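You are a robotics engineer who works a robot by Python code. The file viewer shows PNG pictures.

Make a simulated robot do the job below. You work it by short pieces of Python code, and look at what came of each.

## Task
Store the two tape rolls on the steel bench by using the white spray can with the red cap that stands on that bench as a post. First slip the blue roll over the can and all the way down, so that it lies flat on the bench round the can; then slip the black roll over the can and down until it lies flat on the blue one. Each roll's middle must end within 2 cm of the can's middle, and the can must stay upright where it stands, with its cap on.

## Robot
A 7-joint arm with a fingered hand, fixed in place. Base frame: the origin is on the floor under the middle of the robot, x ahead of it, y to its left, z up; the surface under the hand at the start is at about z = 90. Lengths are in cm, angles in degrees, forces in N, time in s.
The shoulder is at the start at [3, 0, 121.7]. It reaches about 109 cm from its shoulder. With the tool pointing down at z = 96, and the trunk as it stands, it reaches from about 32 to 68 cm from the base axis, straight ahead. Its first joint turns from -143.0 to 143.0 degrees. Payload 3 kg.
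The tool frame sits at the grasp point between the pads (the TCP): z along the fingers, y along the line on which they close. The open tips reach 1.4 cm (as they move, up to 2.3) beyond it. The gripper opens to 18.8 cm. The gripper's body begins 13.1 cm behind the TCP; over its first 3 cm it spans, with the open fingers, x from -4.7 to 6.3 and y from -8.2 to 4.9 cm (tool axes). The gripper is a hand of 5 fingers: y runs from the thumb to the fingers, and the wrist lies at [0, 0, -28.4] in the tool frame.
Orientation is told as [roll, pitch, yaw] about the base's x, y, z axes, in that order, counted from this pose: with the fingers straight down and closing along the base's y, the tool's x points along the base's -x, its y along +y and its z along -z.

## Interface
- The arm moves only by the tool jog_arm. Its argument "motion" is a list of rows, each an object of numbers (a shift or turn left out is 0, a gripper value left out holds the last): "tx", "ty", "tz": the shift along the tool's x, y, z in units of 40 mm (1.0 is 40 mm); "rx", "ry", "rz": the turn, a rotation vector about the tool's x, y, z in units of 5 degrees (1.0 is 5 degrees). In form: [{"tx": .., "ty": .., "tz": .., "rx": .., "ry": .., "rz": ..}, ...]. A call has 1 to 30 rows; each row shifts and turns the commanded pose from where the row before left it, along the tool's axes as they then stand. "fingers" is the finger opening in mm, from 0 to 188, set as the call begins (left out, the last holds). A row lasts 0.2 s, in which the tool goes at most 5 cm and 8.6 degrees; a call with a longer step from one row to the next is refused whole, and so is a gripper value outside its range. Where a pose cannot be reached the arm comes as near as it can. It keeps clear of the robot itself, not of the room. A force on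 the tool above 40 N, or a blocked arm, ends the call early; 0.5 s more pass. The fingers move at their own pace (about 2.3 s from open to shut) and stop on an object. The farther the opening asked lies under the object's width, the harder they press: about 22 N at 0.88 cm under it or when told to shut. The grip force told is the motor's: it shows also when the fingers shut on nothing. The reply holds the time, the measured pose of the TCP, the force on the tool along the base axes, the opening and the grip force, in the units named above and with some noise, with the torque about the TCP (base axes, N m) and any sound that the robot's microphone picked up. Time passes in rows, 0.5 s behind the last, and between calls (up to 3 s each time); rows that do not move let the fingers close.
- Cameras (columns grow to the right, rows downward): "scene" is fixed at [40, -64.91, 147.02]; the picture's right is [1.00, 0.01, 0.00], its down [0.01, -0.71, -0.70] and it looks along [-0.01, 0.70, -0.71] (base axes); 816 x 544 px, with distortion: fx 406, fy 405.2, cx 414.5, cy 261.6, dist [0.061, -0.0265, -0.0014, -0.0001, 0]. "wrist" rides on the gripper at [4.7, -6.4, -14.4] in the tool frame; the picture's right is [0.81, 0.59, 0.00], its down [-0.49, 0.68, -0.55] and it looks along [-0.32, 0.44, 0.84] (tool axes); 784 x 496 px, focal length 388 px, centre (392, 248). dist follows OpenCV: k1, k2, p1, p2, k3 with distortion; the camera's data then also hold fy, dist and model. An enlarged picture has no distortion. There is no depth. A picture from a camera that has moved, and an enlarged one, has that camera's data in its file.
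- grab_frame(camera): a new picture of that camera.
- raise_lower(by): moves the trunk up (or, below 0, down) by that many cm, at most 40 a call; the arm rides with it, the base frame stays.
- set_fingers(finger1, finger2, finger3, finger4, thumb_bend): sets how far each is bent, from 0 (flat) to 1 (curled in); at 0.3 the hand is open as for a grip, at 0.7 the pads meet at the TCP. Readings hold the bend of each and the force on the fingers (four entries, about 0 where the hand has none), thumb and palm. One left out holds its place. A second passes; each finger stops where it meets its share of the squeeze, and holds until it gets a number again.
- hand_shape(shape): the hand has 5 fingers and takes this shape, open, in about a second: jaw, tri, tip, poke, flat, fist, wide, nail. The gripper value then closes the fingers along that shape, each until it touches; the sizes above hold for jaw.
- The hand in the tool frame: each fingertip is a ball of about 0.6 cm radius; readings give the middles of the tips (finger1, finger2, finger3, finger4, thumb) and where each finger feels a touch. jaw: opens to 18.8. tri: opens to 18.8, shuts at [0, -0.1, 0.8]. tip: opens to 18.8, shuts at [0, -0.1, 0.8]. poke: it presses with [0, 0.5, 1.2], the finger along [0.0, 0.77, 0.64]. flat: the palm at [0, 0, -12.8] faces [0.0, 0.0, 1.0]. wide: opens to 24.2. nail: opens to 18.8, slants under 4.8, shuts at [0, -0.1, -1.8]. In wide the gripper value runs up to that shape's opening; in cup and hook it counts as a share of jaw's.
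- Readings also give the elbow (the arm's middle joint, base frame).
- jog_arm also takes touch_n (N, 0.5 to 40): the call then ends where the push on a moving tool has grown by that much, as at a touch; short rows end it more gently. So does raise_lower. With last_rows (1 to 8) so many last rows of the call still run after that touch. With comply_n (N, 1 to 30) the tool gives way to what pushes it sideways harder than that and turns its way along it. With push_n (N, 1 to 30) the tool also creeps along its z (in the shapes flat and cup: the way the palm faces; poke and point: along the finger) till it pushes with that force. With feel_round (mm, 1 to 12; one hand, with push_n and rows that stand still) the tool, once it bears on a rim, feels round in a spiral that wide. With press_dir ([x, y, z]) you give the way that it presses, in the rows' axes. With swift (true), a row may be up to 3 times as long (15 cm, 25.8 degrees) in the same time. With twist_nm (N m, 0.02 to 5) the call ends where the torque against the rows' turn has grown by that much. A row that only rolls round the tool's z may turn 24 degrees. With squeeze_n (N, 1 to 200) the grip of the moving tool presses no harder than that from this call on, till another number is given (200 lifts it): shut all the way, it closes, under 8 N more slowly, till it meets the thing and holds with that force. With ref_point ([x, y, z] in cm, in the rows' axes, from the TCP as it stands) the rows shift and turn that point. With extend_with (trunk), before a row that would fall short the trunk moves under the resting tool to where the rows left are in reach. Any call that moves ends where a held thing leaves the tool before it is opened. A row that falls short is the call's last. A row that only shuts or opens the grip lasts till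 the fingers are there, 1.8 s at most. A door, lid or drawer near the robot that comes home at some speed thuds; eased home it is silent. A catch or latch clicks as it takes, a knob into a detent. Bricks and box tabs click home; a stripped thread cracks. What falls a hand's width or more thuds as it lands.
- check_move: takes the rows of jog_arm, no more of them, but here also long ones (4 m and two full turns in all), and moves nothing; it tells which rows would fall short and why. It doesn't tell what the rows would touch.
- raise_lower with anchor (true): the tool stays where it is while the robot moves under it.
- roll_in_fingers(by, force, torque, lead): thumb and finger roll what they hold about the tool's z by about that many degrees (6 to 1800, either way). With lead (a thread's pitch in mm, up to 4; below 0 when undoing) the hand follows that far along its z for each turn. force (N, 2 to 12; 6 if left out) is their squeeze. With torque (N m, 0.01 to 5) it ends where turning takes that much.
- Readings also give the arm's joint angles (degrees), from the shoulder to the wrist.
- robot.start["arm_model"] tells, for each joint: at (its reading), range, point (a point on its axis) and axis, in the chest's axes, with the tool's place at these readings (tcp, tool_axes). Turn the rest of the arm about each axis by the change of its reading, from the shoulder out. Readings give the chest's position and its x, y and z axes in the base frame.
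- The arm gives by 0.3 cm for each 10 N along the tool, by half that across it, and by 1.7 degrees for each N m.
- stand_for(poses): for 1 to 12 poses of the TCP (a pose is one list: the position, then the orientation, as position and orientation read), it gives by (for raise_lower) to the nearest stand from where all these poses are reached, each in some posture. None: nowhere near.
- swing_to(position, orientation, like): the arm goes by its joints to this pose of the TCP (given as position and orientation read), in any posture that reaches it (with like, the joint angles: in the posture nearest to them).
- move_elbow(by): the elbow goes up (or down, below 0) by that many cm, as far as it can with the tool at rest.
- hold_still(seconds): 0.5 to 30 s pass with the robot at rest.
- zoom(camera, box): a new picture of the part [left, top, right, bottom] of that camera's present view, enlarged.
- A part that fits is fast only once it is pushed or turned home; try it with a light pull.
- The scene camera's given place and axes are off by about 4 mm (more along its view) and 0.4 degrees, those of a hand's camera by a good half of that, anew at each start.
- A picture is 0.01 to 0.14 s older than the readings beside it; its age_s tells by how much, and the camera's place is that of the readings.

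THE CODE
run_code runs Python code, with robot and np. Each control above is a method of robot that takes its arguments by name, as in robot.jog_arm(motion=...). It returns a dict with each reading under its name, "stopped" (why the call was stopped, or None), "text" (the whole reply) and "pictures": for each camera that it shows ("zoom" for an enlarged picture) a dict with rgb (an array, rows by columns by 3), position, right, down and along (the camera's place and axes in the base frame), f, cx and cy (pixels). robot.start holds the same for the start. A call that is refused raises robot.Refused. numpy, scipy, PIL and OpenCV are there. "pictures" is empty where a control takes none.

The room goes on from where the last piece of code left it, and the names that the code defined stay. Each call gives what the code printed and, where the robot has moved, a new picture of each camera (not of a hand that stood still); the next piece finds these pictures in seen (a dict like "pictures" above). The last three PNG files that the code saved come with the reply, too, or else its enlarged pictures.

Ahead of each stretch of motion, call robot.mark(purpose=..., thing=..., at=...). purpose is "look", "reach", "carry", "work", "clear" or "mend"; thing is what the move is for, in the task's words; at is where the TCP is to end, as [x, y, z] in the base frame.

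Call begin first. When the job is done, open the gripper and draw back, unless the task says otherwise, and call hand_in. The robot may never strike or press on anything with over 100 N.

Request:
begin()

```text
The code runs in /workdir/runs/start0.
clock: 0.0
position: [55.76, 1.19, 112.13]
orientation: [0.0, -0.1, 0.0]
wrist_force: [0.3, 0.1, -0.5]
moment: [-0.01, -0.01, 0.01]
width: 18.77
gripper_force: 0.1
shape: jaw
bend: [0.3, 0.3, 0.3, 0.3, 0.3]
finger forces: [0.0, 0.1, 0.0, 0.0, 0.0, 0.0]
fingertips: [[9.47, -3.11, 0.82], [5.91, 8.1, 0.77], [-5.93, 8.09, 0.78], [-9.49, -3.13, 0.8], [-0.08, -9.94, 0.79]]
joint angles: [6.3, 16.0, -6.4, 16.6, 9.4, 21.6, -90.7]
elbow: [38.87, 1.51, 155.48]
trunk travel left (down, up): [-32.5, 16.5]
chest position: [0.07, -0.0, 130.22]
chest axes: [[1.0, 0.0004, 0.0], [-0.0004, 1.0, 0.0], [0.0, 0.0, 1.0]]
at 0 s; pictures: scene, wrist
```

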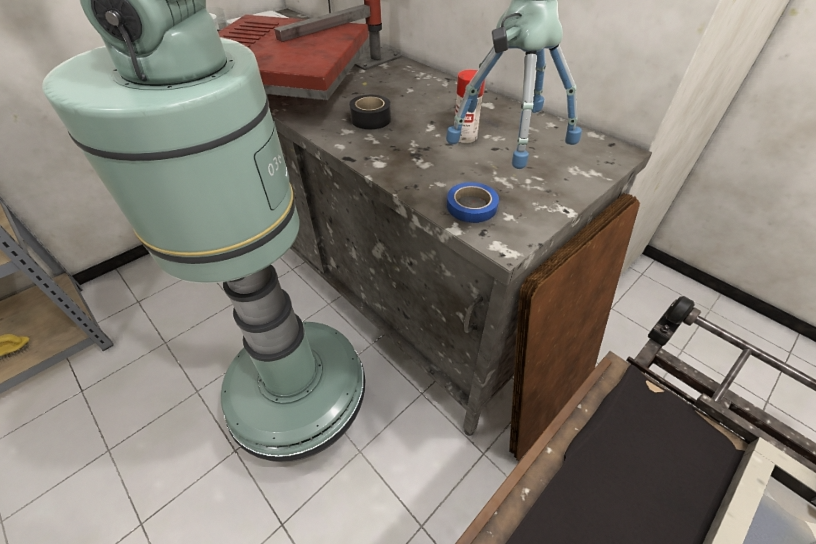

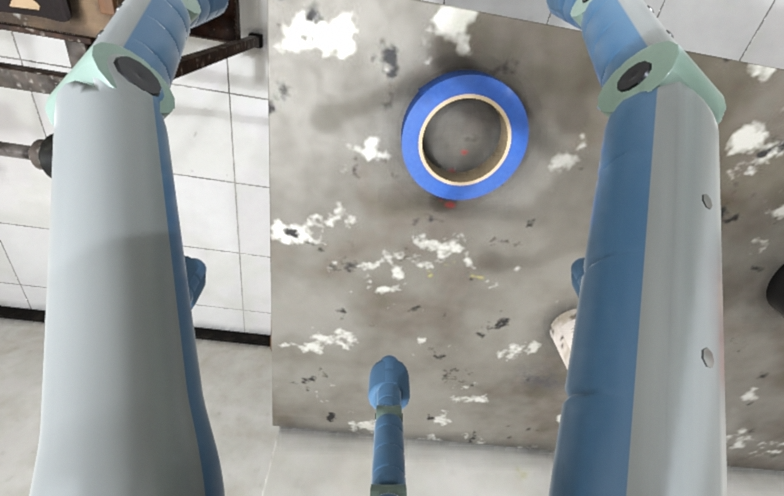

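```python
print(robot.start.keys())
for k,v in robot.start['pictures'].items():
    print(k,{a:b for a,b in v.items() if a!='rgb'})
print(robot.start['arm_model'])
from PIL import Image
Z={}
for n,b in dict(blue=[430,165,520,235],can=[420,60,520,155],black=[330,80,410,140]).items():
    r=robot.zoom(camera='scene',box=b)
    p=r['pictures']['zoom'];Z[n]=p
    print(n,p['rgb'].shape,{a:b for a,b in p.items() if a!='rgb'})
    Image.fromarray(p['rgb']).save(n+'.png')
```

```text
dict_keys(['stopped', 'text', 'clock', 'position', 'orientation', 'wrist_force', 'moment', 'width', 'gripper_force', 'shape', 'bend', 'finger forces', 'fingertips', 'joint angles', 'elbow', 'trunk travel left (down, up)', 'chest position', 'chest axes', 'pictures', 'arm_model'])
scene {'position': array([ 40.  , -64.91, 147.02]), 'right': array([0.9999, 0.0138, 0.    ]), 'down': array([ 0.0098, -0.7133, -0.7008]), 'along': array([-0.0097,  0.7008, -0.7133]), 'f': 406.0, 'cx': 414.5, 'cy': 261.6, 'fy': 405.2, 'dist': array([ 0.061 , -0.0265, -0.0014, -0.0001,  0.    ]), 'model': 'radial', 'age_s': 0.023}
wrist {'position': array([ 51.29,  -5.21, 126.53]), 'right': array([-0.8097,  0.5868, -0.    ]), 'down': array([0.4922, 0.679 , 0.5448]), 'along': array([ 0.3197,  0.4411, -0.8386]), 'f': 388.2, 'cx': 392.0, 'cy': 248.0, 'age_s': 0.048}
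{'at': [6.26, 16.04, -6.39, 16.64, 9.38, 21.63, -90.7], 'range': [[-141.0, 141.0], [-24.0, 37.0], [-36.0, 36.0], [-17.0, 37.0], [-164.0, 164.0], [-39.0, 39.0], [-172.0, 172.0]], 'point': [[3.0, 0.0, -8.5], [7.87, -0.53, 10.96], [16.89, -0.85, 19.03], [38.87, 1.38, 25.36], [44.35, 1.31, 22.79], [55.84, 1.17, 10.35], [55.84, 1.17, 4.35]], 'axis': [[0.0, 0.0, -1.0], [0.3274, 2.9821, 0.0], [1.3269, -0.1457, -1.4893], [-0.2291, 3.9495, -0.5904], [0.9053, -0.011, -0.4246], [0.0363, 2.9998, 0.0], [-0.0005, 0.0, -1.0]], 'slides': [False, False, False, False, False, False, False], 'tcp': [55.83, 1.17, -18.04], 'tool_axes': [[-1.0, -0.0002, 0.0005], [-0.0002, 1.0, 0.0], [-0.0005, 0.0, -1.0]]}
blue (542, 816, 3) {'position': array([ 40.  , -64.91, 147.02]), 'right': array([0.9999, 0.0138, 0.    ]), 'down': array([ 0.0098, -0.7133, -0.7008]), 'along': array([-0.0097,  0.7008, -0.7133]), 'f': 3147.5, 'cx': -59.1, 'cy': 747.0, 'age_s': 0.023}
can (542, 816, 3) {'position': array([ 40.  , -64.91, 147.02]), 'right': array([0.9999, 0.0138, 0.    ]), 'down': array([ 0.0098, -0.7133, -0.7008]), 'along': array([-0.0097,  0.7008, -0.7133]), 'f': 2361.3, 'cx': 88.0, 'cy': 1157.3, 'age_s': 0.023}
black (542, 816, 3) {'position': array([ 40.  , -64.91, 147.02]), 'right': array([0.9999, 0.0138, 0.    ]), 'down': array([ 0.0098, -0.7133, -0.7008]), 'along': array([-0.0097,  0.7008, -0.7133]), 'f': 3731.3, 'cx': 813.3, 'cy': 1651.2, 'age_s': 0.023}
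at 0 s; pictures: blue.png, can.png, black.png
```

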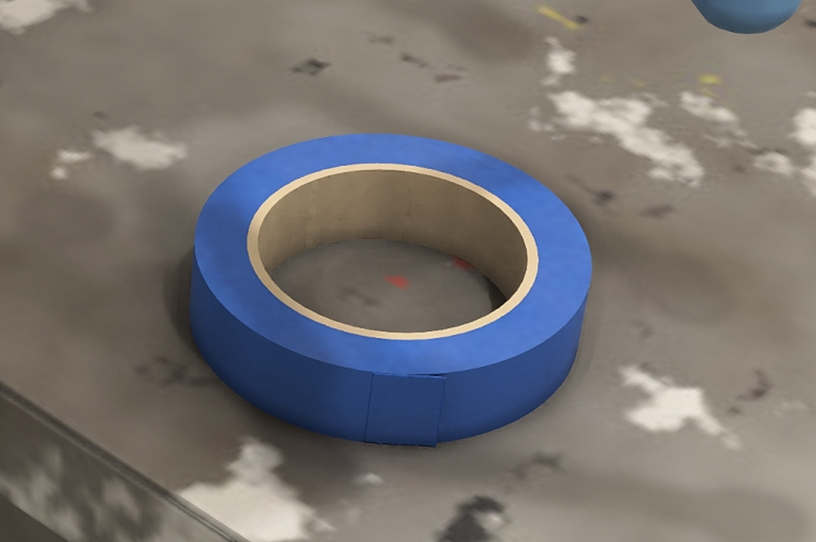

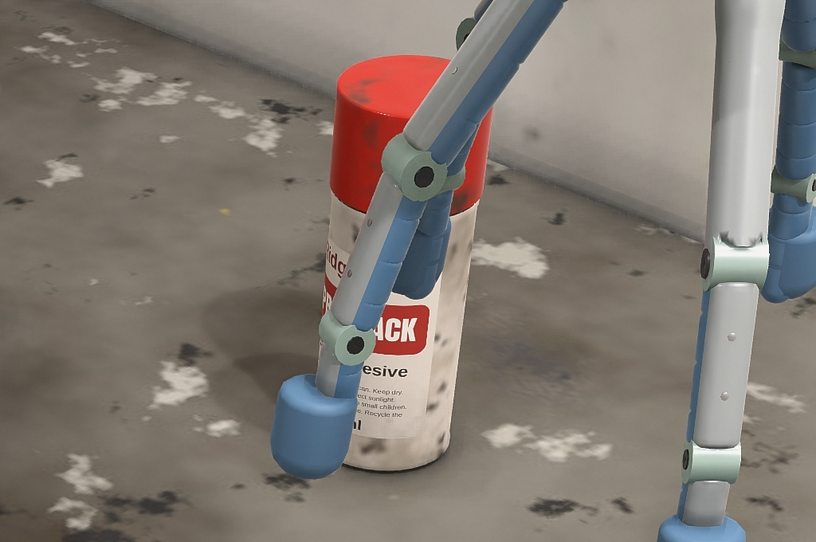

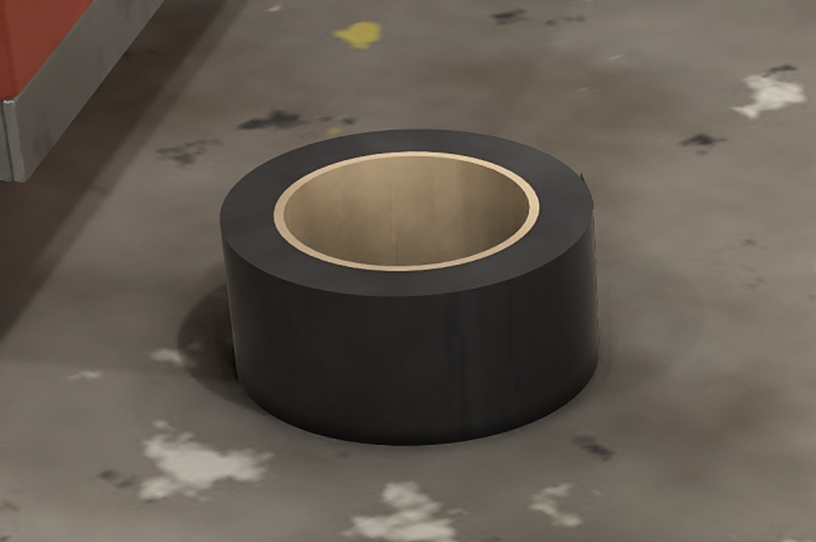

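```python
for n,c,b in [('wblue','wrist',[380,55,550,215]),('wide','scene',[200,0,680,300]),('wright','wrist',[500,200,784,496])]:
    r=robot.zoom(camera=c,box=b)
    p=r['pictures']['zoom'];Z[n]=p
    print(n,p['rgb'].shape,{a:b for a,b in p.items() if a!='rgb'})
    Image.fromarray(p['rgb']).save(n+'.png')
```

```text
wblue (496, 784, 3) {'position': array([ 51.29,  -5.21, 126.53]), 'right': array([-0.8097,  0.5868, -0.    ]), 'down': array([0.4922, 0.679 , 0.5448]), 'along': array([ 0.3197,  0.4411, -0.8386]), 'f': 1203.4, 'cx': 165.7, 'cy': 598.3, 'age_s': 0.048}
wide (542, 816, 3) {'position': array([ 40.  , -64.91, 147.02]), 'right': array([0.9999, 0.0138, 0.    ]), 'down': array([ 0.0098, -0.7133, -0.7008]), 'along': array([-0.0097,  0.7008, -0.7133]), 'f': 702.6, 'cx': 365.7, 'cy': 459.2, 'age_s': 0.023}
wright (496, 784, 3) {'position': array([ 51.29,  -5.21, 126.53]), 'right': array([-0.8097,  0.5868, -0.    ]), 'down': array([0.4922, 0.679 , 0.5448]), 'along': array([ 0.3197,  0.4411, -0.8386]), 'f': 650.5, 'cx': 127.1, 'cy': 80.4, 'age_s': 0.048}
at 0 s; pictures: wblue.png, wide.png, wright.png
```

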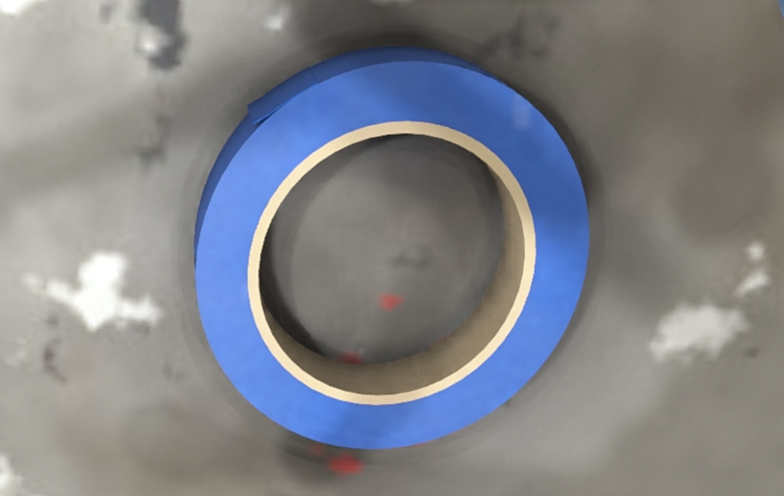

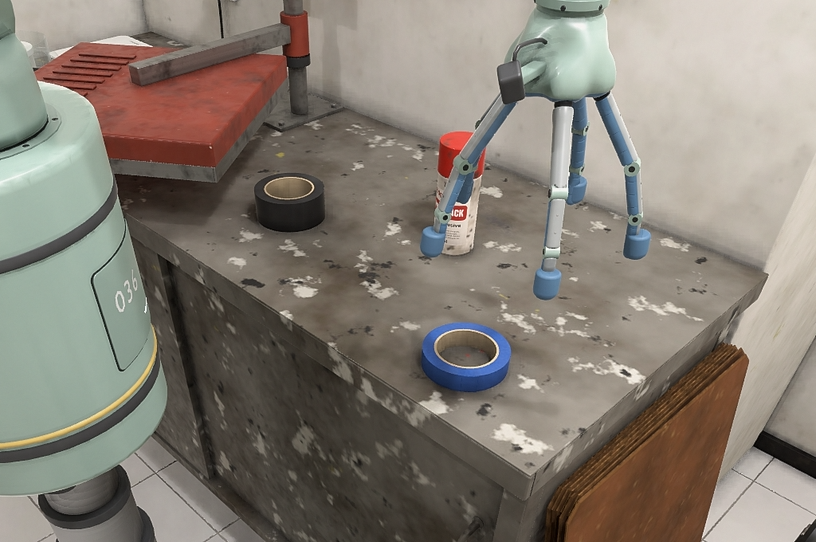

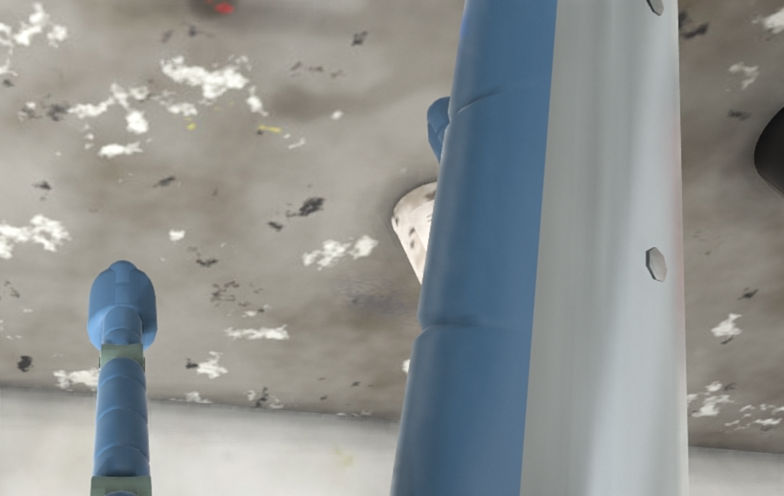

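```python
import cv2
from scipy.optimize import least_squares
def ray(p,u,v):
    d=p['right']*(u-p['cx'])/p['f']+p['down']*(v-p['cy'])/p.get('fy',p['f'])+p['along']
    return np.array(p['position'],float),d/np.linalg.norm(d)
def onz(p,u,v,z):
    o,d=ray(p,u,v);return o+d*(z-o[2])/d[2]
def proj(p,X):
    X=np.atleast_2d(X)-p['position']
    return np.c_[p['cx']+p['f']*(X@p['right'])/(X@p['along']),p['cy']+p.get('fy',p['f'])*(X@p['down'])/(X@p['along'])]
def tri(*rs):
    A=np.zeros((3,3));b=np.zeros(3)
    for o,d in rs:
        M=np.eye(3)-np.outer(d,d);A+=M;b+=M@o
    X=np.linalg.solve(A,b)
    return X,[np.linalg.norm(np.cross(X-o,d)) for o,d in rs]
print(tri(ray(Z['blue'],397,281),ray(Z['wblue'],389,301)))
print(tri(ray(Z['blue'],709,80),ray(Z['wright'],191,127)))
print(tri(ray(Z['blue'],565,18),ray(Z['wright'],268,129)))
print(tri(ray(Z['blue'],311,67),ray(Z['wright'],359,39)))
def circ(P):
    A=np.c_[2*P[:,:2],np.ones(len(P))];s=np.linalg.lstsq(A,(P[:,:2]**2).sum(1),rcond=None)[0]
    r=np.sqrt(s[2]+s[0]**2+s[1]**2)
    return s[:2],r,np.std(np.linalg.norm(P[:,:2]-s[:2],axis=1))
def core_outer(p):
    im=p['rgb'].astype(int)
    m=((im[...,0]>175)&(im[...,0]-im[...,2]>35)&(im[...,1]>140)).astype(np.uint8)
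    cs,h=cv2.findContours(m,cv2.RETR_CCOMP,cv2.CHAIN_APPROX_NONE)
    cs=sorted(cs,key=cv2.contourArea)[::-1]
    return cs[0][:,0,:],cs[1][:,0,:]
for n in ['blue','wblue','black']:
    a,b=core_outer(Z[n])
    for z in [92,92.5,93,93.5,94,95,96]:
        print(n,z,[ (np.round(c[0],2),round(c[1],2),round(c[2],3)) for c in [circ(np.array([onz(Z[n],u,v,z) for u,v in q])) for q in (a,b)]])
```

```text
(array([52.59553222,  8.62568406, 91.50689667]), [np.float64(0.4241462655496984), np.float64(0.4241462655496909)])
(array([62.85808542, 18.31152588, 92.1276459 ]), [np.float64(0.26792426561819394), np.float64(0.2679242656182005)])
(array([58.77272457, 21.32958892, 92.33260034]), [np.float64(0.27584506082297017), np.float64(0.27584506082298)])
(array([50.83259111, 19.10796103, 91.76557839]), [np.float64(0.46308549189566145), np.float64(0.4630854918956546)])
blue 92 [(array([52.06,  9.62]), np.float64(4.05), np.float64(0.112)), (array([58.06, 22.24]), np.float64(0.11), np.float64(0.023))]
blue 92.5 [(array([51.95,  8.94]), np.float64(4.02), np.float64(0.111)), (array([57.9 , 21.45]), np.float64(0.11), np.float64(0.022))]
blue 93 [(array([51.84,  8.26]), np.float64(3.98), np.float64(0.11)), (array([57.73, 20.65]), np.float64(0.11), np.float64(0.022))]
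blue 93.5 [(array([51.73,  7.59]), np.float64(3.94), np.float64(0.109)), (array([57.57, 19.86]), np.float64(0.11), np.float64(0.022))]
blue 94 [(array([51.62,  6.91]), np.float64(3.91), np.float64(0.108)), (array([57.41, 19.07]), np.float64(0.11), np.float64(0.022))]
blue 95 [(array([51.4 ,  5.55]), np.float64(3.83), np.float64(0.106)), (array([57.08, 17.49]), np.float64(0.11), np.float64(0.021))]
blue 96 [(array([51.18,  4.2 ]), np.float64(3.76), np.float64(0.104)), (array([56.75, 15.9 ]), np.float64(0.11), np.float64(0.021))]
wblue 92 [(array([52.51,  7.61]), np.float64(4.11), np.float64(0.009)), (array([52.51,  7.61]), np.float64(3.86), np.float64(0.011))]
wblue 92.5 [(array([52.49,  7.42]), np.float64(4.05), np.float64(0.009)), (array([52.5 ,  7.42]), np.float64(3.8), np.float64(0.011))]
wblue 93 [(array([52.48,  7.24]), np.float64(3.99), np.float64(0.009)), (array([52.48,  7.23]), np.float64(3.75), np.float64(0.011))]
wblue 93.5 [(array([52.46,  7.05]), np.float64(3.93), np.float64(0.009)), (array([52.46,  7.05]), np.float64(3.69), np.float64(0.011))]
wblue 94 [(array([52.44,  6.86]), np.float64(3.87), np.float64(0.009)), (array([52.44,  6.86]), np.float64(3.64), np.float64(0.01))]
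wblue 95 [(array([52.41,  6.49]), np.float64(3.75), np.float64(0.008)), (array([52.41,  6.49]), np.float64(3.52), np.float64(0.01))]
wblue 96 [(array([52.37,  6.12]), np.float64(3.63), np.float64(0.008)), (array([52.37,  6.12]), np.float64(3.41), np.float64(0.01))]
black 92 [(array([24.77, 56.32]), np.float64(4.4), np.float64(0.026)), (array([24.76, 56.29]), np.float64(4.16), np.float64(0.035))]
black 92.5 [(array([24.9 , 55.22]), np.float64(4.36), np.float64(0.025)), (array([24.9 , 55.18]), np.float64(4.13), np.float64(0.034))]
black 93 [(array([25.04, 54.12]), np.float64(4.32), np.float64(0.025)), (array([25.04, 54.08]), np.float64(4.09), np.float64(0.034))]
black 93.5 [(array([25.18, 53.01]), np.float64(4.28), np.float64(0.025)), (array([25.18, 52.98]), np.float64(4.05), np.float64(0.034))]
black 94 [(array([25.32, 51.91]), np.float64(4.24), np.float64(0.025)), (array([25.32, 51.88]), np.float64(4.01), np.float64(0.033))]
black 95 [(array([25.6 , 49.71]), np.float64(4.16), np.float64(0.024)), (array([25.59, 49.68]), np.float64(3.94), np.float64(0.033))]
black 96 [(array([25.87, 47.51]), np.float64(4.08), np.float64(0.024)), (array([25.87, 47.47]), np.float64(3.86), np.float64(0.032))]
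at 0 s; pictures: none, as the robot has not moved
```

```python
for n,c,b in [('hand','scene',[430,0,610,180]),('cap','scene',[440,60,500,105]),('canb','scene',[435,115,500,155])]:
    r=robot.zoom(camera=c,box=b)
    p=r['pictures']['zoom'];Z[n]=p
    print(n,p['rgb'].shape,{a:b for a,b in p.items() if a in('f','cx','cy')})
    Image.fromarray(p['rgb']).save(n+'.png')
from scipy.spatial.transform import Rotation as Rot
R0=np.diag([-1.,1,-1])
def Rof(o): return Rot.from_euler('xyz',o,degrees=True).as_matrix()@R0
def oof(R): return Rot.from_matrix(R@R0.T).as_euler('xyz',degrees=True)
s=robot.start
tips=np.array(s['position'])+np.array(s['fingertips'])@Rof(s['orientation']).T
print(tips); print(proj(Z['hand'],tips)); print(proj(s['pictures']['wrist'],tips))
```

```text
hand (542, 816, 3) {'f': 1251.3, 'cx': 87.6, 'cy': 789.7}
cap (542, 816, 3) {'f': 5010.0, 'cx': -269.0, 'cy': 2454.6}
canb (542, 816, 3) {'f': 5132.2, 'cx': -256.9, 'cy': 1860.8}
[[ 46.29144559  -1.92       111.29347299]
 [ 49.8513529    9.29       111.34968628]
 [ 61.69135232   9.28       111.36035099]
 [ 65.25138181  -1.94       111.34656438]
 [ 55.84137869  -8.75       111.34014083]]
[[216.38983568 432.97835529]
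 [263.52110258 339.43448447]
 [455.65917192 340.55432193]
 [558.98490531 434.70460373]
 [409.16085667 501.34198565]]
[[575.73107591 -14.08506177]
 [593.17843447 266.03431922]
 [393.39717043 363.80940133]
 [196.51798271 265.0825597 ]
 [214.90631839 -11.34420911]]
at 0 s; pictures: hand.png, cap.png, canb.png
```

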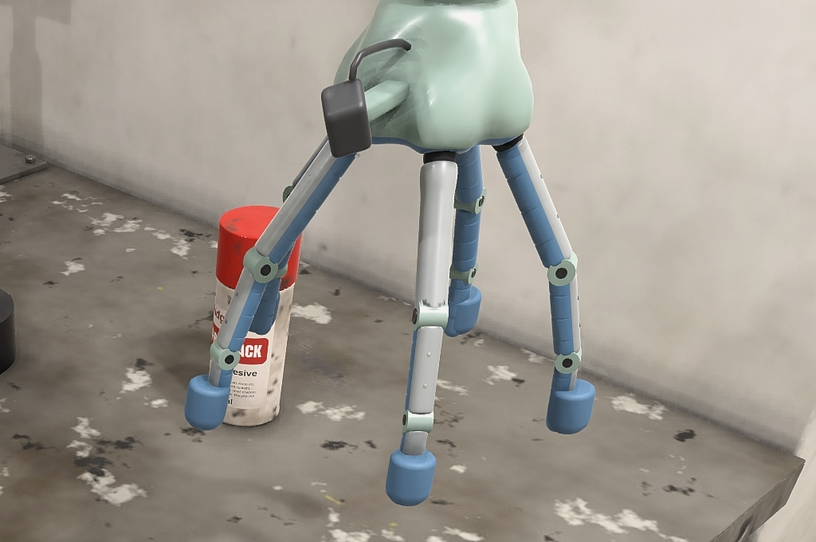

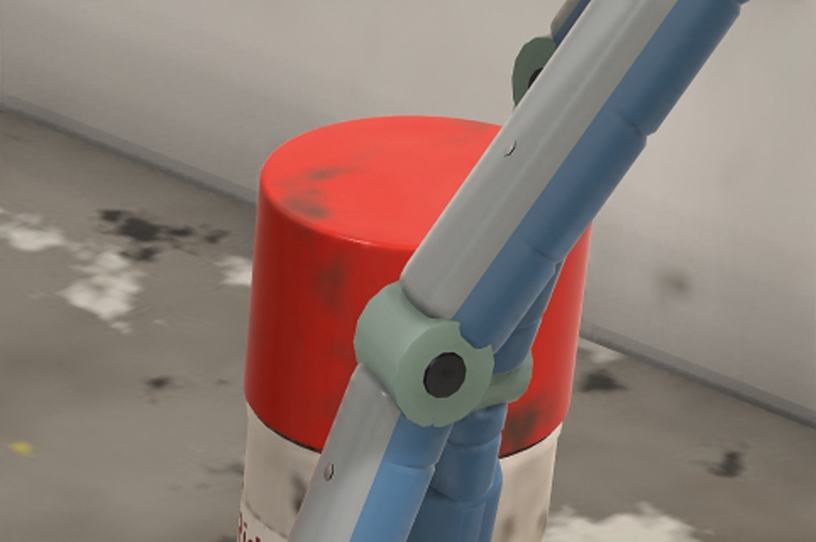

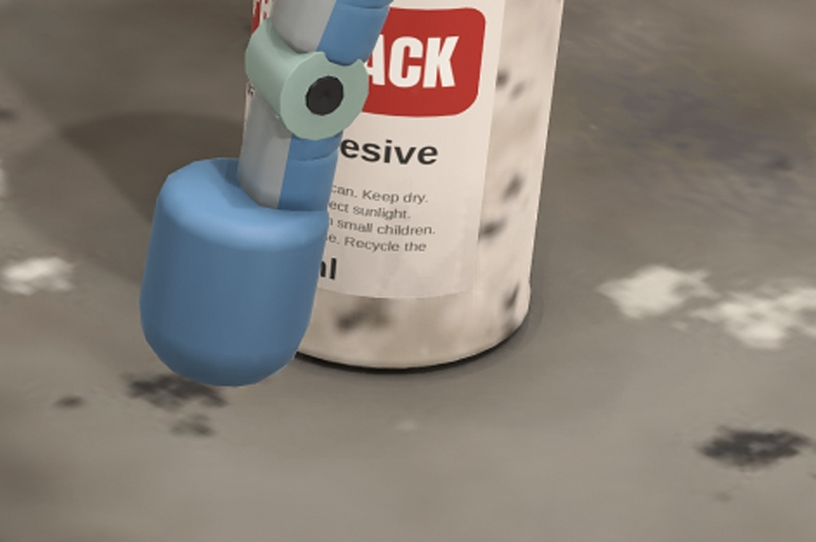

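```python
Z['tab']=robot.zoom(camera='scene',box=[380,90,660,270])['pictures']['zoom']
W0=robot.zoom(camera='wrist',box=[200,0,640,460])['pictures']['zoom']
Wfull=robot.start['pictures']['wrist']
def rect(p,z,x0,x1,y0,y1,s=10):
    xs=np.arange(x0,x1,1/s);ys=np.arange(y1,y0,-1/s)
    X,Y=np.meshgrid(xs,ys);P=np.c_[X.ravel(),Y.ravel(),np.full(X.size,z)]
    uv=proj(p,P).astype(np.float32)
    return cv2.remap(p['rgb'],uv[:,0].reshape(X.shape),uv[:,1].reshape(X.shape),cv2.INTER_CUBIC)
A=rect(Z['tab'],90,35,100,-12,48);B=rect(Wfull,90,35,100,-12,48)
Image.fromarray(np.hstack([A,B])).save('rect.png')
```

```text
at 0 s; pictures: rect.png
```

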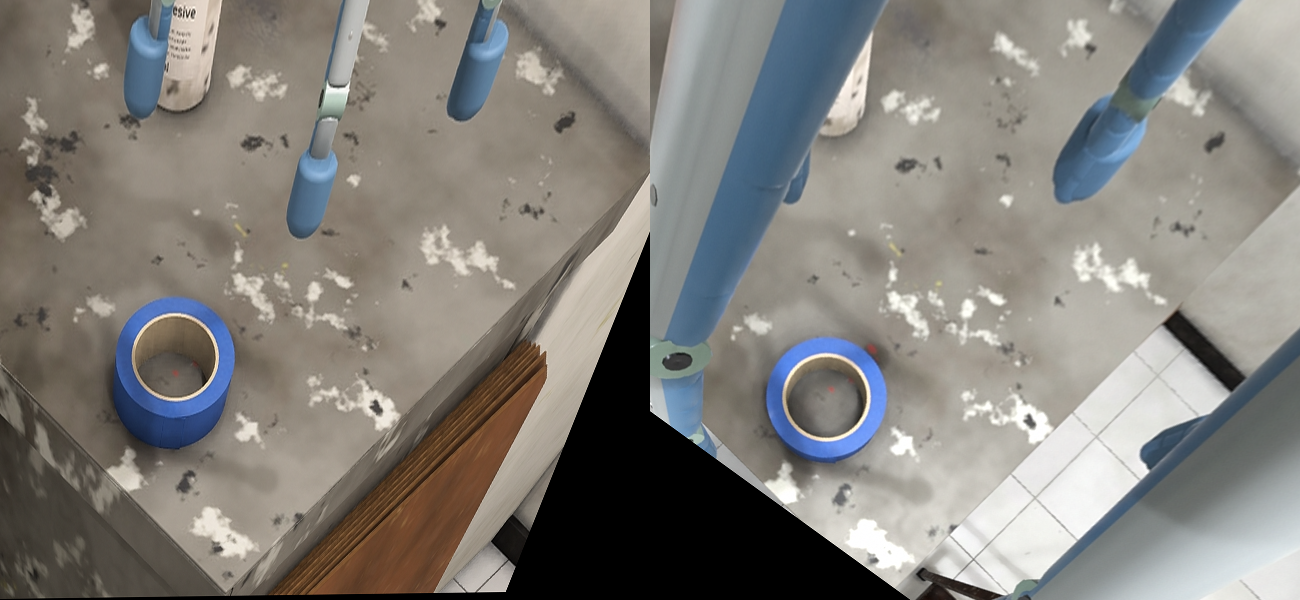

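```python
ga=cv2.cvtColor(A,cv2.COLOR_RGB2GRAY).astype(np.float32);gb=cv2.cvtColor(B,cv2.COLOR_RGB2GRAY).astype(np.float32)
pts=[(255,82),(252,143),(565,121),(528,210),(440,250),(490,268),(405,283),(255,295),(325,300),(345,395),(378,408),(248,428),(186,482),(222,532),(96,307),(197,212),(156,260),(330,247),(298,519),(354,180)]
M=[]
for (u,v) in pts:
    h=17
    T=ga[v-h:v+h+1,u-h:u+h+1]
    v0=v-h-5;u0=u-h-15
    S=gb[v0:v+h+35,u0:u+h+15]
    c=cv2.matchTemplate(S,T,cv2.TM_CCOEFF_NORMED);_,mx,_,l=cv2.minMaxLoc(c)
    def sub(a,b,c_):return 0.5*(a-c_)/(a-2*b+c_)
    try:
        du=sub(*c[l[1],l[0]-1:l[0]+2]);dv=sub(*c[l[1]-1:l[1]+2,l[0]])
    except Exception: continue
    u2=u0+l[0]+h+du;v2=v0+l[1]+h+dv
    print(u,v,round(u2-u,1),round(v2-v,1),round(mx,2))
    if mx>0.75:
        M.append((proj(Z['tab'],[35+u/10,48-v/10,90])[0],proj(Wfull,[35+u2/10,48-v2/10,90])[0]))
def adj(p,d):
    q=dict(p);R=Rot.from_rotvec(np.radians(d[3:6])).as_matrix()
    q['position']=np.array(p['position'])+d[:3]
    B_=np.array([p['right'],p['down'],p['along']]).T
    U,_,Vt=np.linalg.svd(B_);B_=U@Vt
    for k,a in zip(['right','down','along'],(R@B_).T):q[k]=a
    return q
# visual tip ends (lowest point): ball centre is ~0.6 above
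tipobs=np.array([[210,420],[262,324],[458,326],[565,423],[409,494]])
def res(x):
    s_=adj(Z['tab'],x[:6]);w=adj(Wfull,x[6:12]);r=[]
    for a,b in M:
        r+=list((onz(s_,*a,x[12])-onz(w,*b,x[12]))[:2]/0.08)
    r+=list(((proj(adj(Z['hand'],x[:6]),tips)-tipobs)/6).ravel())
    r+=list(x[:3]/0.35)+list(x[3:6]/0.3)+list(x[6:9]/0.2)+list(x[9:12]/0.2)+[(x[12]-90)/1.0]
    return np.array(r)
sol=least_squares(res,np.r_[np.zeros(12),90]);print(np.round(sol.x,2),sol.cost,np.round(np.sqrt(np.diag(np.linalg.inv(sol.jac.T@sol.jac))),2))
DS=sol.x[:6];DW=sol.x[6:12];ZT=sol.x[12]
```

```text
255 82 3.8 24.4 0.97
252 143 3.9 22.3 0.98
565 121 -0.3 19.9 0.98
528 210 0.6 17.8 0.97
440 250 1.8 17.4 0.98
490 268 1.6 16.7 0.99
405 283 2.5 16.7 0.97
255 295 4.6 17.8 0.98
325 300 3.6 16.9 0.98
345 395 3.7 14.2 0.98
378 408 3.4 13.7 0.97
248 428 4.9 14.1 0.99
186 482 6.0 13.0 0.98
222 532 6.0 11.7 0.93
96 307 7.1 18.2 0.99
197 212 5.2 20.3 0.98
156 260 5.9 19.2 0.98
330 247 3.3 18.7 0.95
354 180 2.5 20.1 0.98
[ 1.300e-01  9.000e-02 -2.500e-01 -4.500e-01 -2.100e-01  1.000e-02
 -3.300e-01  9.000e-02  8.000e-02  9.000e-02  1.600e-01  1.000e-02
  9.001e+01] 6.14441477667067 [0.21 0.3  0.21 0.11 0.11 0.15 0.13 0.19 0.14 0.15 0.15 0.15 0.26]
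at 0 s; pictures: none, as the robot has not moved
```

```python
SC=lambda p:adj(p,DS)
def fitring(p,px,z): 
    c=circ(np.array([onz(p,u,v,z) for u,v in px]));return np.round(c[0],2),round(c[1],2),round(c[2],3)
a,b=core_outer(Z['wblue'])
for z in (92.4,92.5,92.8):print('wblue',z,fitring(adj(Z['wblue'],DW),a,z),fitring(adj(Z['wblue'],DW),b,z))
bo=[(195,243),(375,134),(591,265),(408,373),(250,158),(540,180),(250,328),(540,343)]
bb=[(191,310),(250,399),(400,444),(540,399),(300,425)]
for z in (92.4,92.5,92.8):print('blue',z,fitring(SC(Z['blue']),bo,z),fitring(SC(Z['blue']),[(248,245),(380,163),(538,260),(400,339)],z))
print('blue bottom',onz(SC(Z['blue']),350,440,90))
a,b=core_outer(Z['black'])
ko=[(220,215),(410,129),(594,205),(400,296),(280,152),(540,155),(280,274),(540,271)]
for z in (94.5,94.8,95,95.3):print('black',z,fitring(SC(Z['black']),a,z),fitring(SC(Z['black']),b,z),fitring(SC(Z['black']),ko,z))
print('black bottom',fitring(SC(Z['black']),[(238,380),(280,420),(340,439),(410,445),(480,438),(550,415),(597,365)],90))
print('can bottom',fitring(SC(Z['canb']),[(300,352),(340,365),(390,370),(440,366),(490,350),(520,328),(530,305)],90.1))
for z in (106,107,108,109,110): print('cap',z,fitring(SC(Z['cap']),[(260,185),(280,148),(330,124),(400,115),(460,119),(500,126),(280,212),(330,236),(400,249)],z))
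```

```text
wblue 92.4 (array([52.07,  7.64]), np.float64(4.07), np.float64(0.008)) (array([52.07,  7.64]), np.float64(3.83), np.float64(0.01))
wblue 92.5 (array([52.07,  7.6 ]), np.float64(4.06), np.float64(0.008)) (array([52.07,  7.6 ]), np.float64(3.81), np.float64(0.01))
wblue 92.8 (array([52.06,  7.49]), np.float64(4.02), np.float64(0.008)) (array([52.06,  7.49]), np.float64(3.78), np.float64(0.01))
blue 92.4 (array([52.12,  7.71]), np.float64(5.62), np.float64(0.049)) (array([52.14,  7.68]), np.float64(4.1), np.float64(0.003))
blue 92.5 (array([52.1 ,  7.58]), np.float64(5.61), np.float64(0.049)) (array([52.12,  7.55]), np.float64(4.09), np.float64(0.003))
blue 92.8 (array([52.04,  7.18]), np.float64(5.58), np.float64(0.048)) (array([52.05,  7.15]), np.float64(4.07), np.float64(0.003))
blue bottom [50.74115722  2.11174471 90.        ]
black 94.5 (array([26.1 , 47.85]), np.float64(4.06), np.float64(0.021)) (array([26.09, 47.82]), np.float64(3.84), np.float64(0.019)) (array([26.12, 47.82]), np.float64(5.77), np.float64(0.139))
black 94.8 (array([26.18, 47.2 ]), np.float64(4.04), np.float64(0.021)) (array([26.17, 47.17]), np.float64(3.82), np.float64(0.019)) (array([26.2 , 47.17]), np.float64(5.74), np.float64(0.139))
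black 95 (array([26.23, 46.77]), np.float64(4.02), np.float64(0.021)) (array([26.23, 46.74]), np.float64(3.8), np.float64(0.019)) (array([26.25, 46.74]), np.float64(5.71), np.float64(0.138))
black 95.3 (array([26.31, 46.13]), np.float64(4.0), np.float64(0.021)) (array([26.31, 46.1 ]), np.float64(3.78), np.float64(0.019)) (array([26.33, 46.09]), np.float64(5.68), np.float64(0.137))
black bottom (array([26.18, 47.23]), np.float64(5.78), np.float64(0.026))
can bottom (array([52.84, 37.76]), np.float64(3.2), np.float64(0.02))
cap 106 (array([52.9 , 38.65]), np.float64(3.41), np.float64(0.038))
cap 107 (array([52.59, 36.11]), np.float64(3.32), np.float64(0.037))
cap 108 (array([52.27, 33.57]), np.float64(3.24), np.float64(0.036))
cap 109 (array([51.96, 31.04]), np.float64(3.16), np.float64(0.035))
cap 110 (array([51.65, 28.5 ]), np.float64(3.07), np.float64(0.034))
at 0 s; pictures: none, as the robot has not moved
```

```python
for n,c,b in [('root','scene',[490,15,580,80]),('f4','scene',[530,40,610,150])]:
    r=robot.zoom(camera=c,box=b)
    p=r['pictures']['zoom'];Z[n]=p
    Image.fromarray(p['rgb']).save(n+'.png')
T0=np.array(robot.start['position'])
def onplane(p,u,v,ang,off=0):
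    e=np.array([np.cos(np.radians(ang)),np.sin(np.radians(ang)),0]);n=np.array([e[1],-e[0],0])
    if n[1]>0:n=-n
    o,d=ray(p,u,v);t=((T0+n*off-o)@n)/(d@n);X=o+t*d-T0
    return np.round([X@e,-X[2]],2)
H=SC(Z['hand'])
for nm,(u,v),off in [('root',(507,145),0),('rootin',(495,152),0),('pipface',(563,272),0.9),('pipin',(544,265),0),('dipface',(568,362),0.8),('tipbot',(567,433),0),('tipin',(546,412),0),('tipout',(594,400),0)]:
    print(nm,onplane(H,u,v,-18,off))
for nm,(u,v),off in [('pipface',(265,271),0.9),('dipface',(228,360),0.8),('tipbot',(206,431),0),('tipin',(227,415),0),('tipout',(185,410),0),('in',(352,160),0)]:
    print(nm,onplane(H,u,v,198,off))
```

```text
root [  4.03 -12.88]
rootin [  3.55 -12.51]
pipface [ 8.12 -7.65]
pipin [ 7.16 -7.5 ]
dipface [ 9.6  -3.05]
tipbot [10.68  1.33]
tipin [9.29 0.31]
tipout [11.52 -0.81]
pipface [ 8.16 -7.56]
dipface [ 9.7  -2.99]
tipbot [10.29  1.51]
tipin [9.11 0.72]
tipout [1.163e+01 1.000e-02]
in [  3.7 -12.1]
at 0 s; pictures: root.png, f4.png
```

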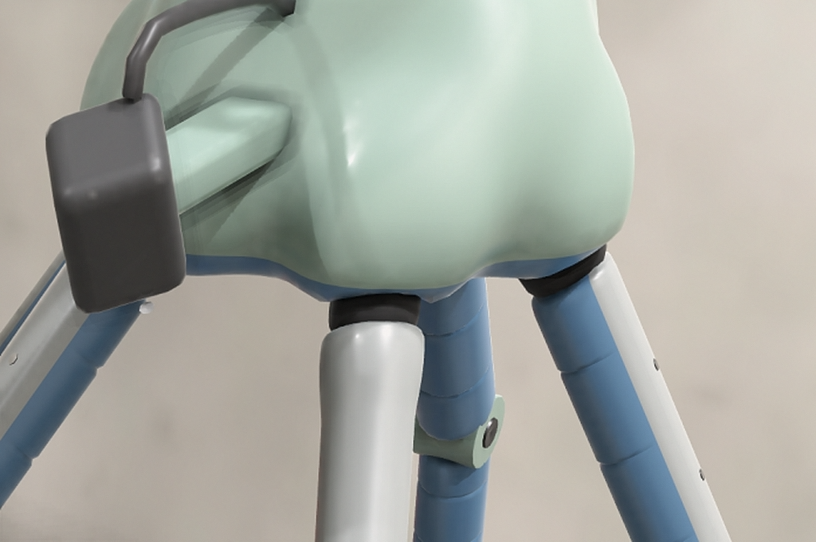

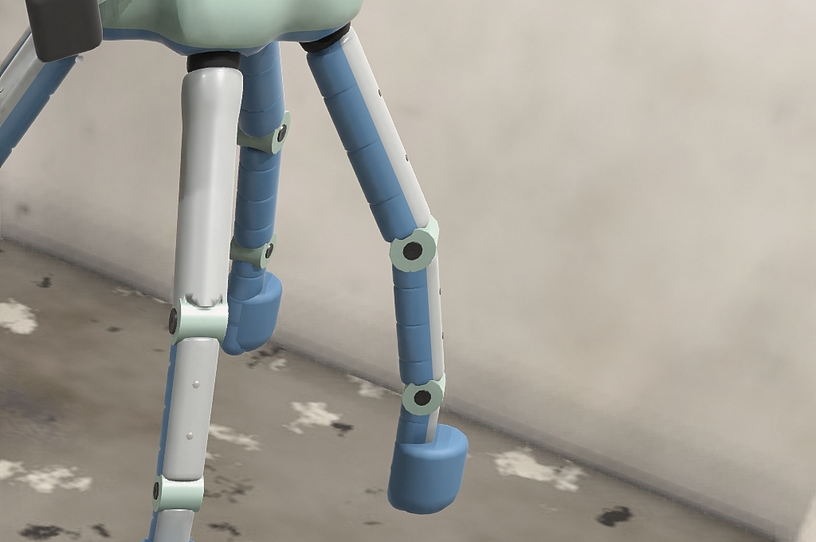

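```python
last=robot.start
def show(r):
    for k in ['stopped','clock','position','orientation','wrist_force','moment','width','gripper_force','finger forces','fingertips','joint angles']:
        print(k,r.get(k))
def bez(P,n=200):
    from scipy.special import comb
    P=np.array(P,float);t=np.linspace(0,1,n)[:,None];m=len(P)-1
    return sum(comb(m,i)*t**i*(1-t)**(m-i)*P[i] for i in range(m+1))
def rows_along(curve,R1=None,vmax=3.0,acc=0.8,start=None):
    st=start or last
    p0=np.array(st['position'],float);Ra=Rof(st['orientation']);R1=Ra if R1 is None else R1
    s=np.r_[0,np.cumsum(np.linalg.norm(np.diff(curve,axis=0),axis=1))];L=s[-1]
    n=1
    while True:
        v=np.minimum(np.minimum(np.arange(1,n+1),np.arange(n,0,-1))*acc,vmax)
        if v.sum()>=L:break
        n+=1
    ss=np.cumsum(v)/v.sum()*L
    rv=Rot.from_matrix(Ra.T@R1).as_rotvec()
    rows=[];p=p0;R=Ra
    for x in ss:
        q=np.array([np.interp(x,s,curve[:,i]) for i in range(3)])
        Rn=Ra@Rot.from_rotvec(rv*x/L).as_matrix()
        d=R.T@(q-p)/4;w=np.degrees(Rot.from_matrix(R.T@Rn).as_rotvec())/5
        rows.append(dict(tx=float(d[0]),ty=float(d[1]),tz=float(d[2]),rx=float(w[0]),ry=float(w[1]),rz=float(w[2])))
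        p=q;R=Rn
    return rows
BL=np.array([52.08,7.6]);CAN=np.array([52.8,37.8]);BK=np.array([26.18,47.2])
print(robot.stand_for(poses=[[*BL,93.3,0,0,0],[*CAN,113,0,0,0],[*CAN,94.5,0,0,0],[*BK,95,0,0,0],[*BK,113,0,0,0]])['text'])
p0=np.array(last['position'])
rows=rows_along(bez([p0,[*BL,107],[*BL,103],[*BL,93.4]]),Rof([0,0,0]),vmax=2.6,acc=0.6)
rows[0]['fingers']=145
print(len(rows),robot.check_move(motion=rows)['text'])
```

```text
by: 0.0
Traceback (most recent call last):
  File "code9", line 34, in <module>
    print(len(rows),robot.check_move(motion=rows)['text'])
                    ~~~~~~~~~~~~~~~~^^^^^^^^^^^^^
Refused: a row must be an object with the names that the interface gives
at 0 s; pictures: scene, wrist
```

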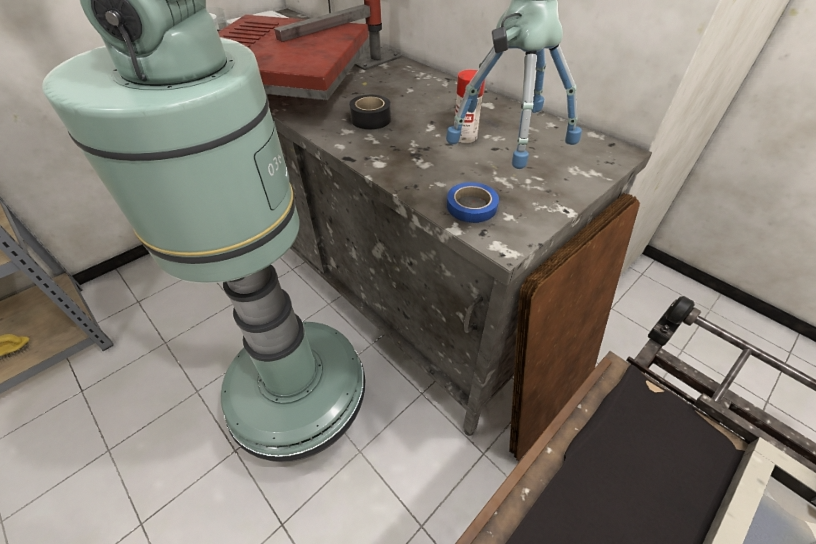

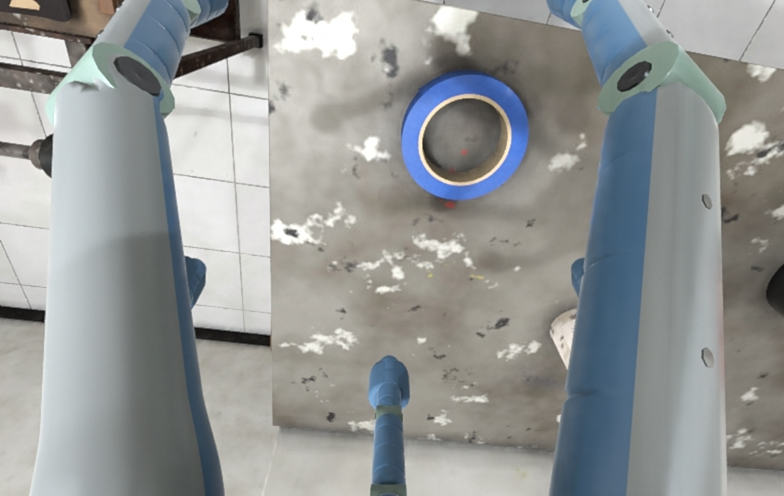

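```python
rows[0].pop('fingers')
print(len(rows),robot.check_move(motion=rows)['text'])
robot.mark(purpose='reach',thing='blue roll',at=[*map(float,BL),93.4])
last=robot.jog_arm(motion=rows,fingers=140)
show(last)
```

```text
12 every row is in reach
fingertips at the last pose, as now bent (base frame): [[42.6, 4.5, 92.6], [46.2, 15.7, 92.6], [58.0, 15.7, 92.6], [61.6, 4.5, 92.6], [52.1, -2.4, 92.6]]
stopped None
clock 2.8
position [52.23, 7.55, 93.33]
orientation [0.1, 0.2, 0.0]
wrist_force [0.0, -0.1, 0.4]
moment [0.01, 0.02, -0.02]
width 13.62
gripper_force 0.0
finger forces [0.0, 0.0, 0.1, 0.1, 0.0, 0.0]
fingertips [[7.24, -2.41, 0.82], [4.48, 6.23, 0.86], [-4.54, 6.21, 0.78], [-7.32, -2.39, 0.83], [-0.03, -7.58, 0.81]]
joint angles [0.0, 21.8, -8.5, 19.8, 12.3, 11.7, -84.5]
at 3 s; pictures: scene, wrist
```

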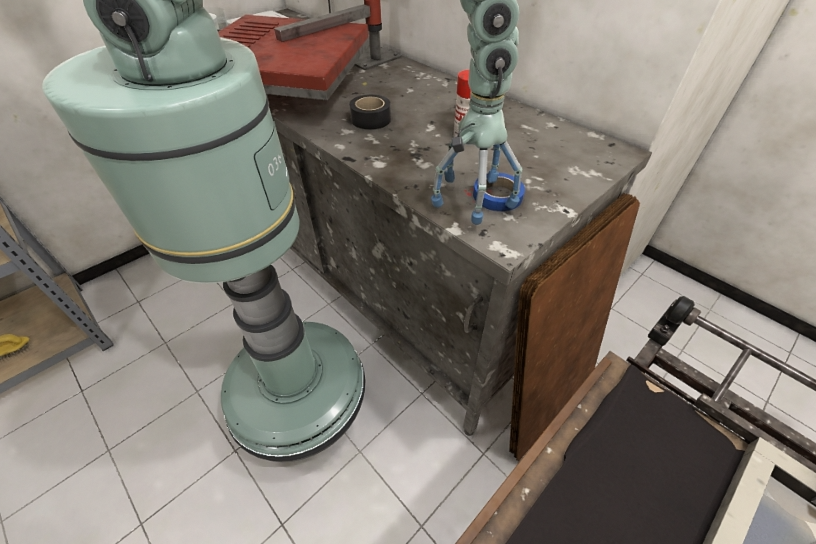

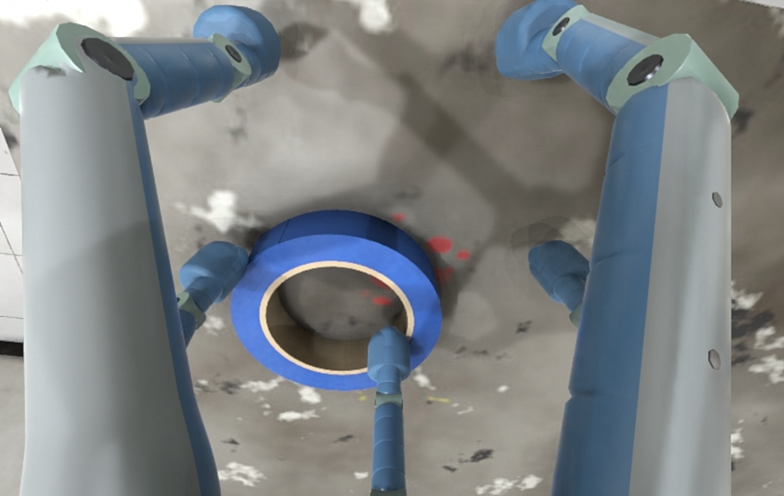

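```python
print(last['text'])
for n,c,b in [('b2','scene',[420,140,550,235]),('wb2','wrist',[170,190,470,410])]:
    r=robot.zoom(camera=c,box=b)
    p=r['pictures']['zoom'];Z[n]=p
    Image.fromarray(p['rgb']).save(n+'.png')
Z['all2']=robot.zoom(camera='scene',box=[320,40,660,280])['pictures']['zoom'];Image.fromarray(Z['all2']['rgb']).save('all2.png')
```

```text
clock: 2.8
position: [52.23, 7.55, 93.33]
orientation: [0.1, 0.2, 0.0]
wrist_force: [0.0, -0.1, 0.4]
moment: [0.01, 0.02, -0.02]
width: 13.62
gripper_force: 0.0
shape: jaw
bend: [0.4, 0.4, 0.4, 0.4, 0.42]
finger forces: [0.0, 0.0, 0.1, 0.1, 0.0, 0.0]
fingertips: [[7.24, -2.41, 0.82], [4.48, 6.23, 0.86], [-4.54, 6.21, 0.78], [-7.32, -2.39, 0.83], [-0.03, -7.58, 0.81]]
joint angles: [0.0, 21.8, -8.5, 19.8, 12.3, 11.7, -84.5]
elbow: [41.96, 6.53, 142.83]
joints allow a turn about the tool's z of: [250.0, -90.0]
trunk travel left (down, up): [-32.5, 16.5]
chest position: [0.08, -0.0, 130.22]
chest axes: [[1.0, 0.0, -0.0001], [0.0, 1.0, 0.0], [0.0001, 0.0, 1.0]]
at 3 s; pictures: b2.png, wb2.png, all2.png
```

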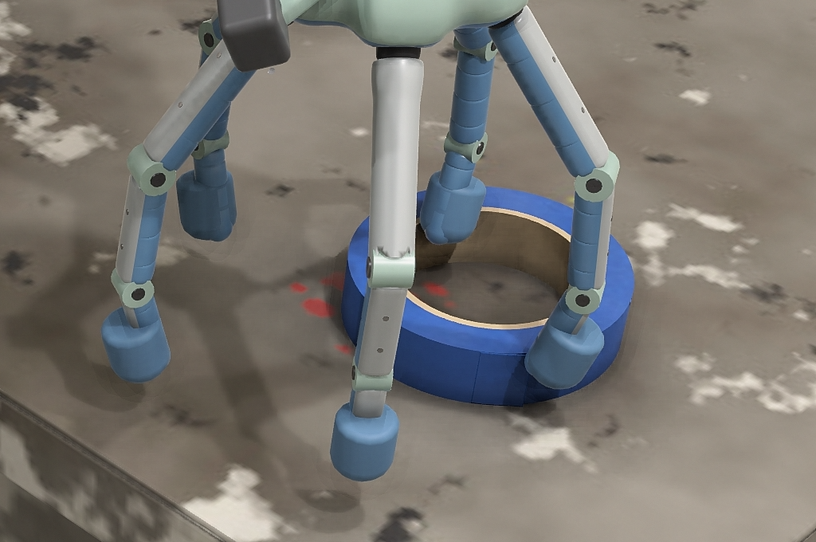

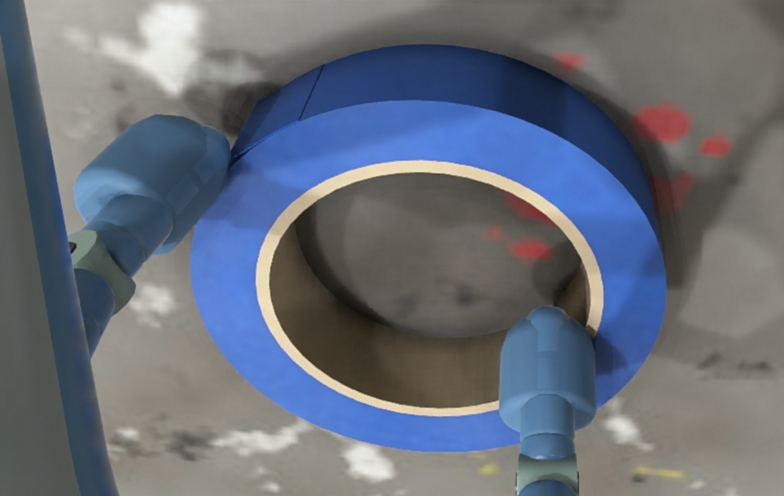

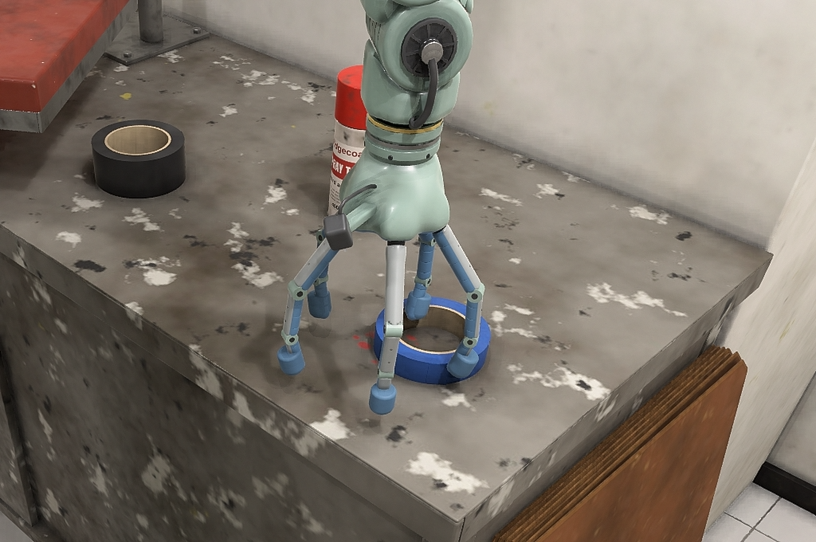

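```python
Rs=Rof(robot.start['orientation'])
DWt=np.r_[Rs.T@DW[:3],Rs.T@DW[3:]]
def WC(p,st=None):
    R=Rof((st or last)['orientation']);return adj(p,np.r_[R@DWt[:3],R@DWt[3:]])
def corepts(p):
    im=p['rgb'].astype(int)
    m=((im[...,0]>190)&(im[...,0]-im[...,2]>35)&(im[...,1]>160)&(im[...,2]>110)).astype(np.uint8)
    n,l,st,_=cv2.connectedComponentsWithStats(m)
    k=1+np.argmax(st[1:,4]);v,u=np.nonzero(l==k);return np.c_[u,v]
q=corepts(Z['wb2']);print(len(q),fitring(WC(Z['wb2']),q,92.5))
print(fitring(WC(Z['wb2']),[(190,275),(420,100),(666,290),(440,451),(300,120),(250,385),(580,142)],92.5))
print(fitring(SC(Z['b2']),[(490,209),(540,219),(568,236),(540,323),(490,327),(440,314),(410,295)],92.5))
tp=np.array(last['position'])+np.array(last['fingertips'])@Rof(last['orientation']).T;print(tp)
p=robot.zoom(camera='scene',box=[330,80,410,140])['pictures']['zoom'];a,b=core_outer(p);print(fitring(SC(p),a,94.8))
p=robot.zoom(camera='scene',box=[440,60,500,105])['pictures']['zoom'];Image.fromarray(p['rgb']).save('c.png')
```

```text
7459 (array([58.36, 11.49]), np.float64(3.96), np.float64(0.076))
(array([58.34, 11.48]), np.float64(5.65), np.float64(0.046))
(array([58.42, 11.48]), np.float64(3.98), np.float64(0.036))
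[[ 4.49871671e+01  5.14143484e+00  9.25310723e+01]
 [ 4.77470633e+01  1.37814915e+01  9.24965180e+01]
 [ 5.67672875e+01  1.37613519e+01  9.25449968e+01]
 [ 5.95470436e+01  5.16145226e+00  9.24702834e+01]
 [ 5.22571262e+01 -2.85747390e-02  9.25066719e+01]]
(array([26.18, 47.2 ]), np.float64(4.04), np.float64(0.021))
at 3 s; pictures: c.png
```

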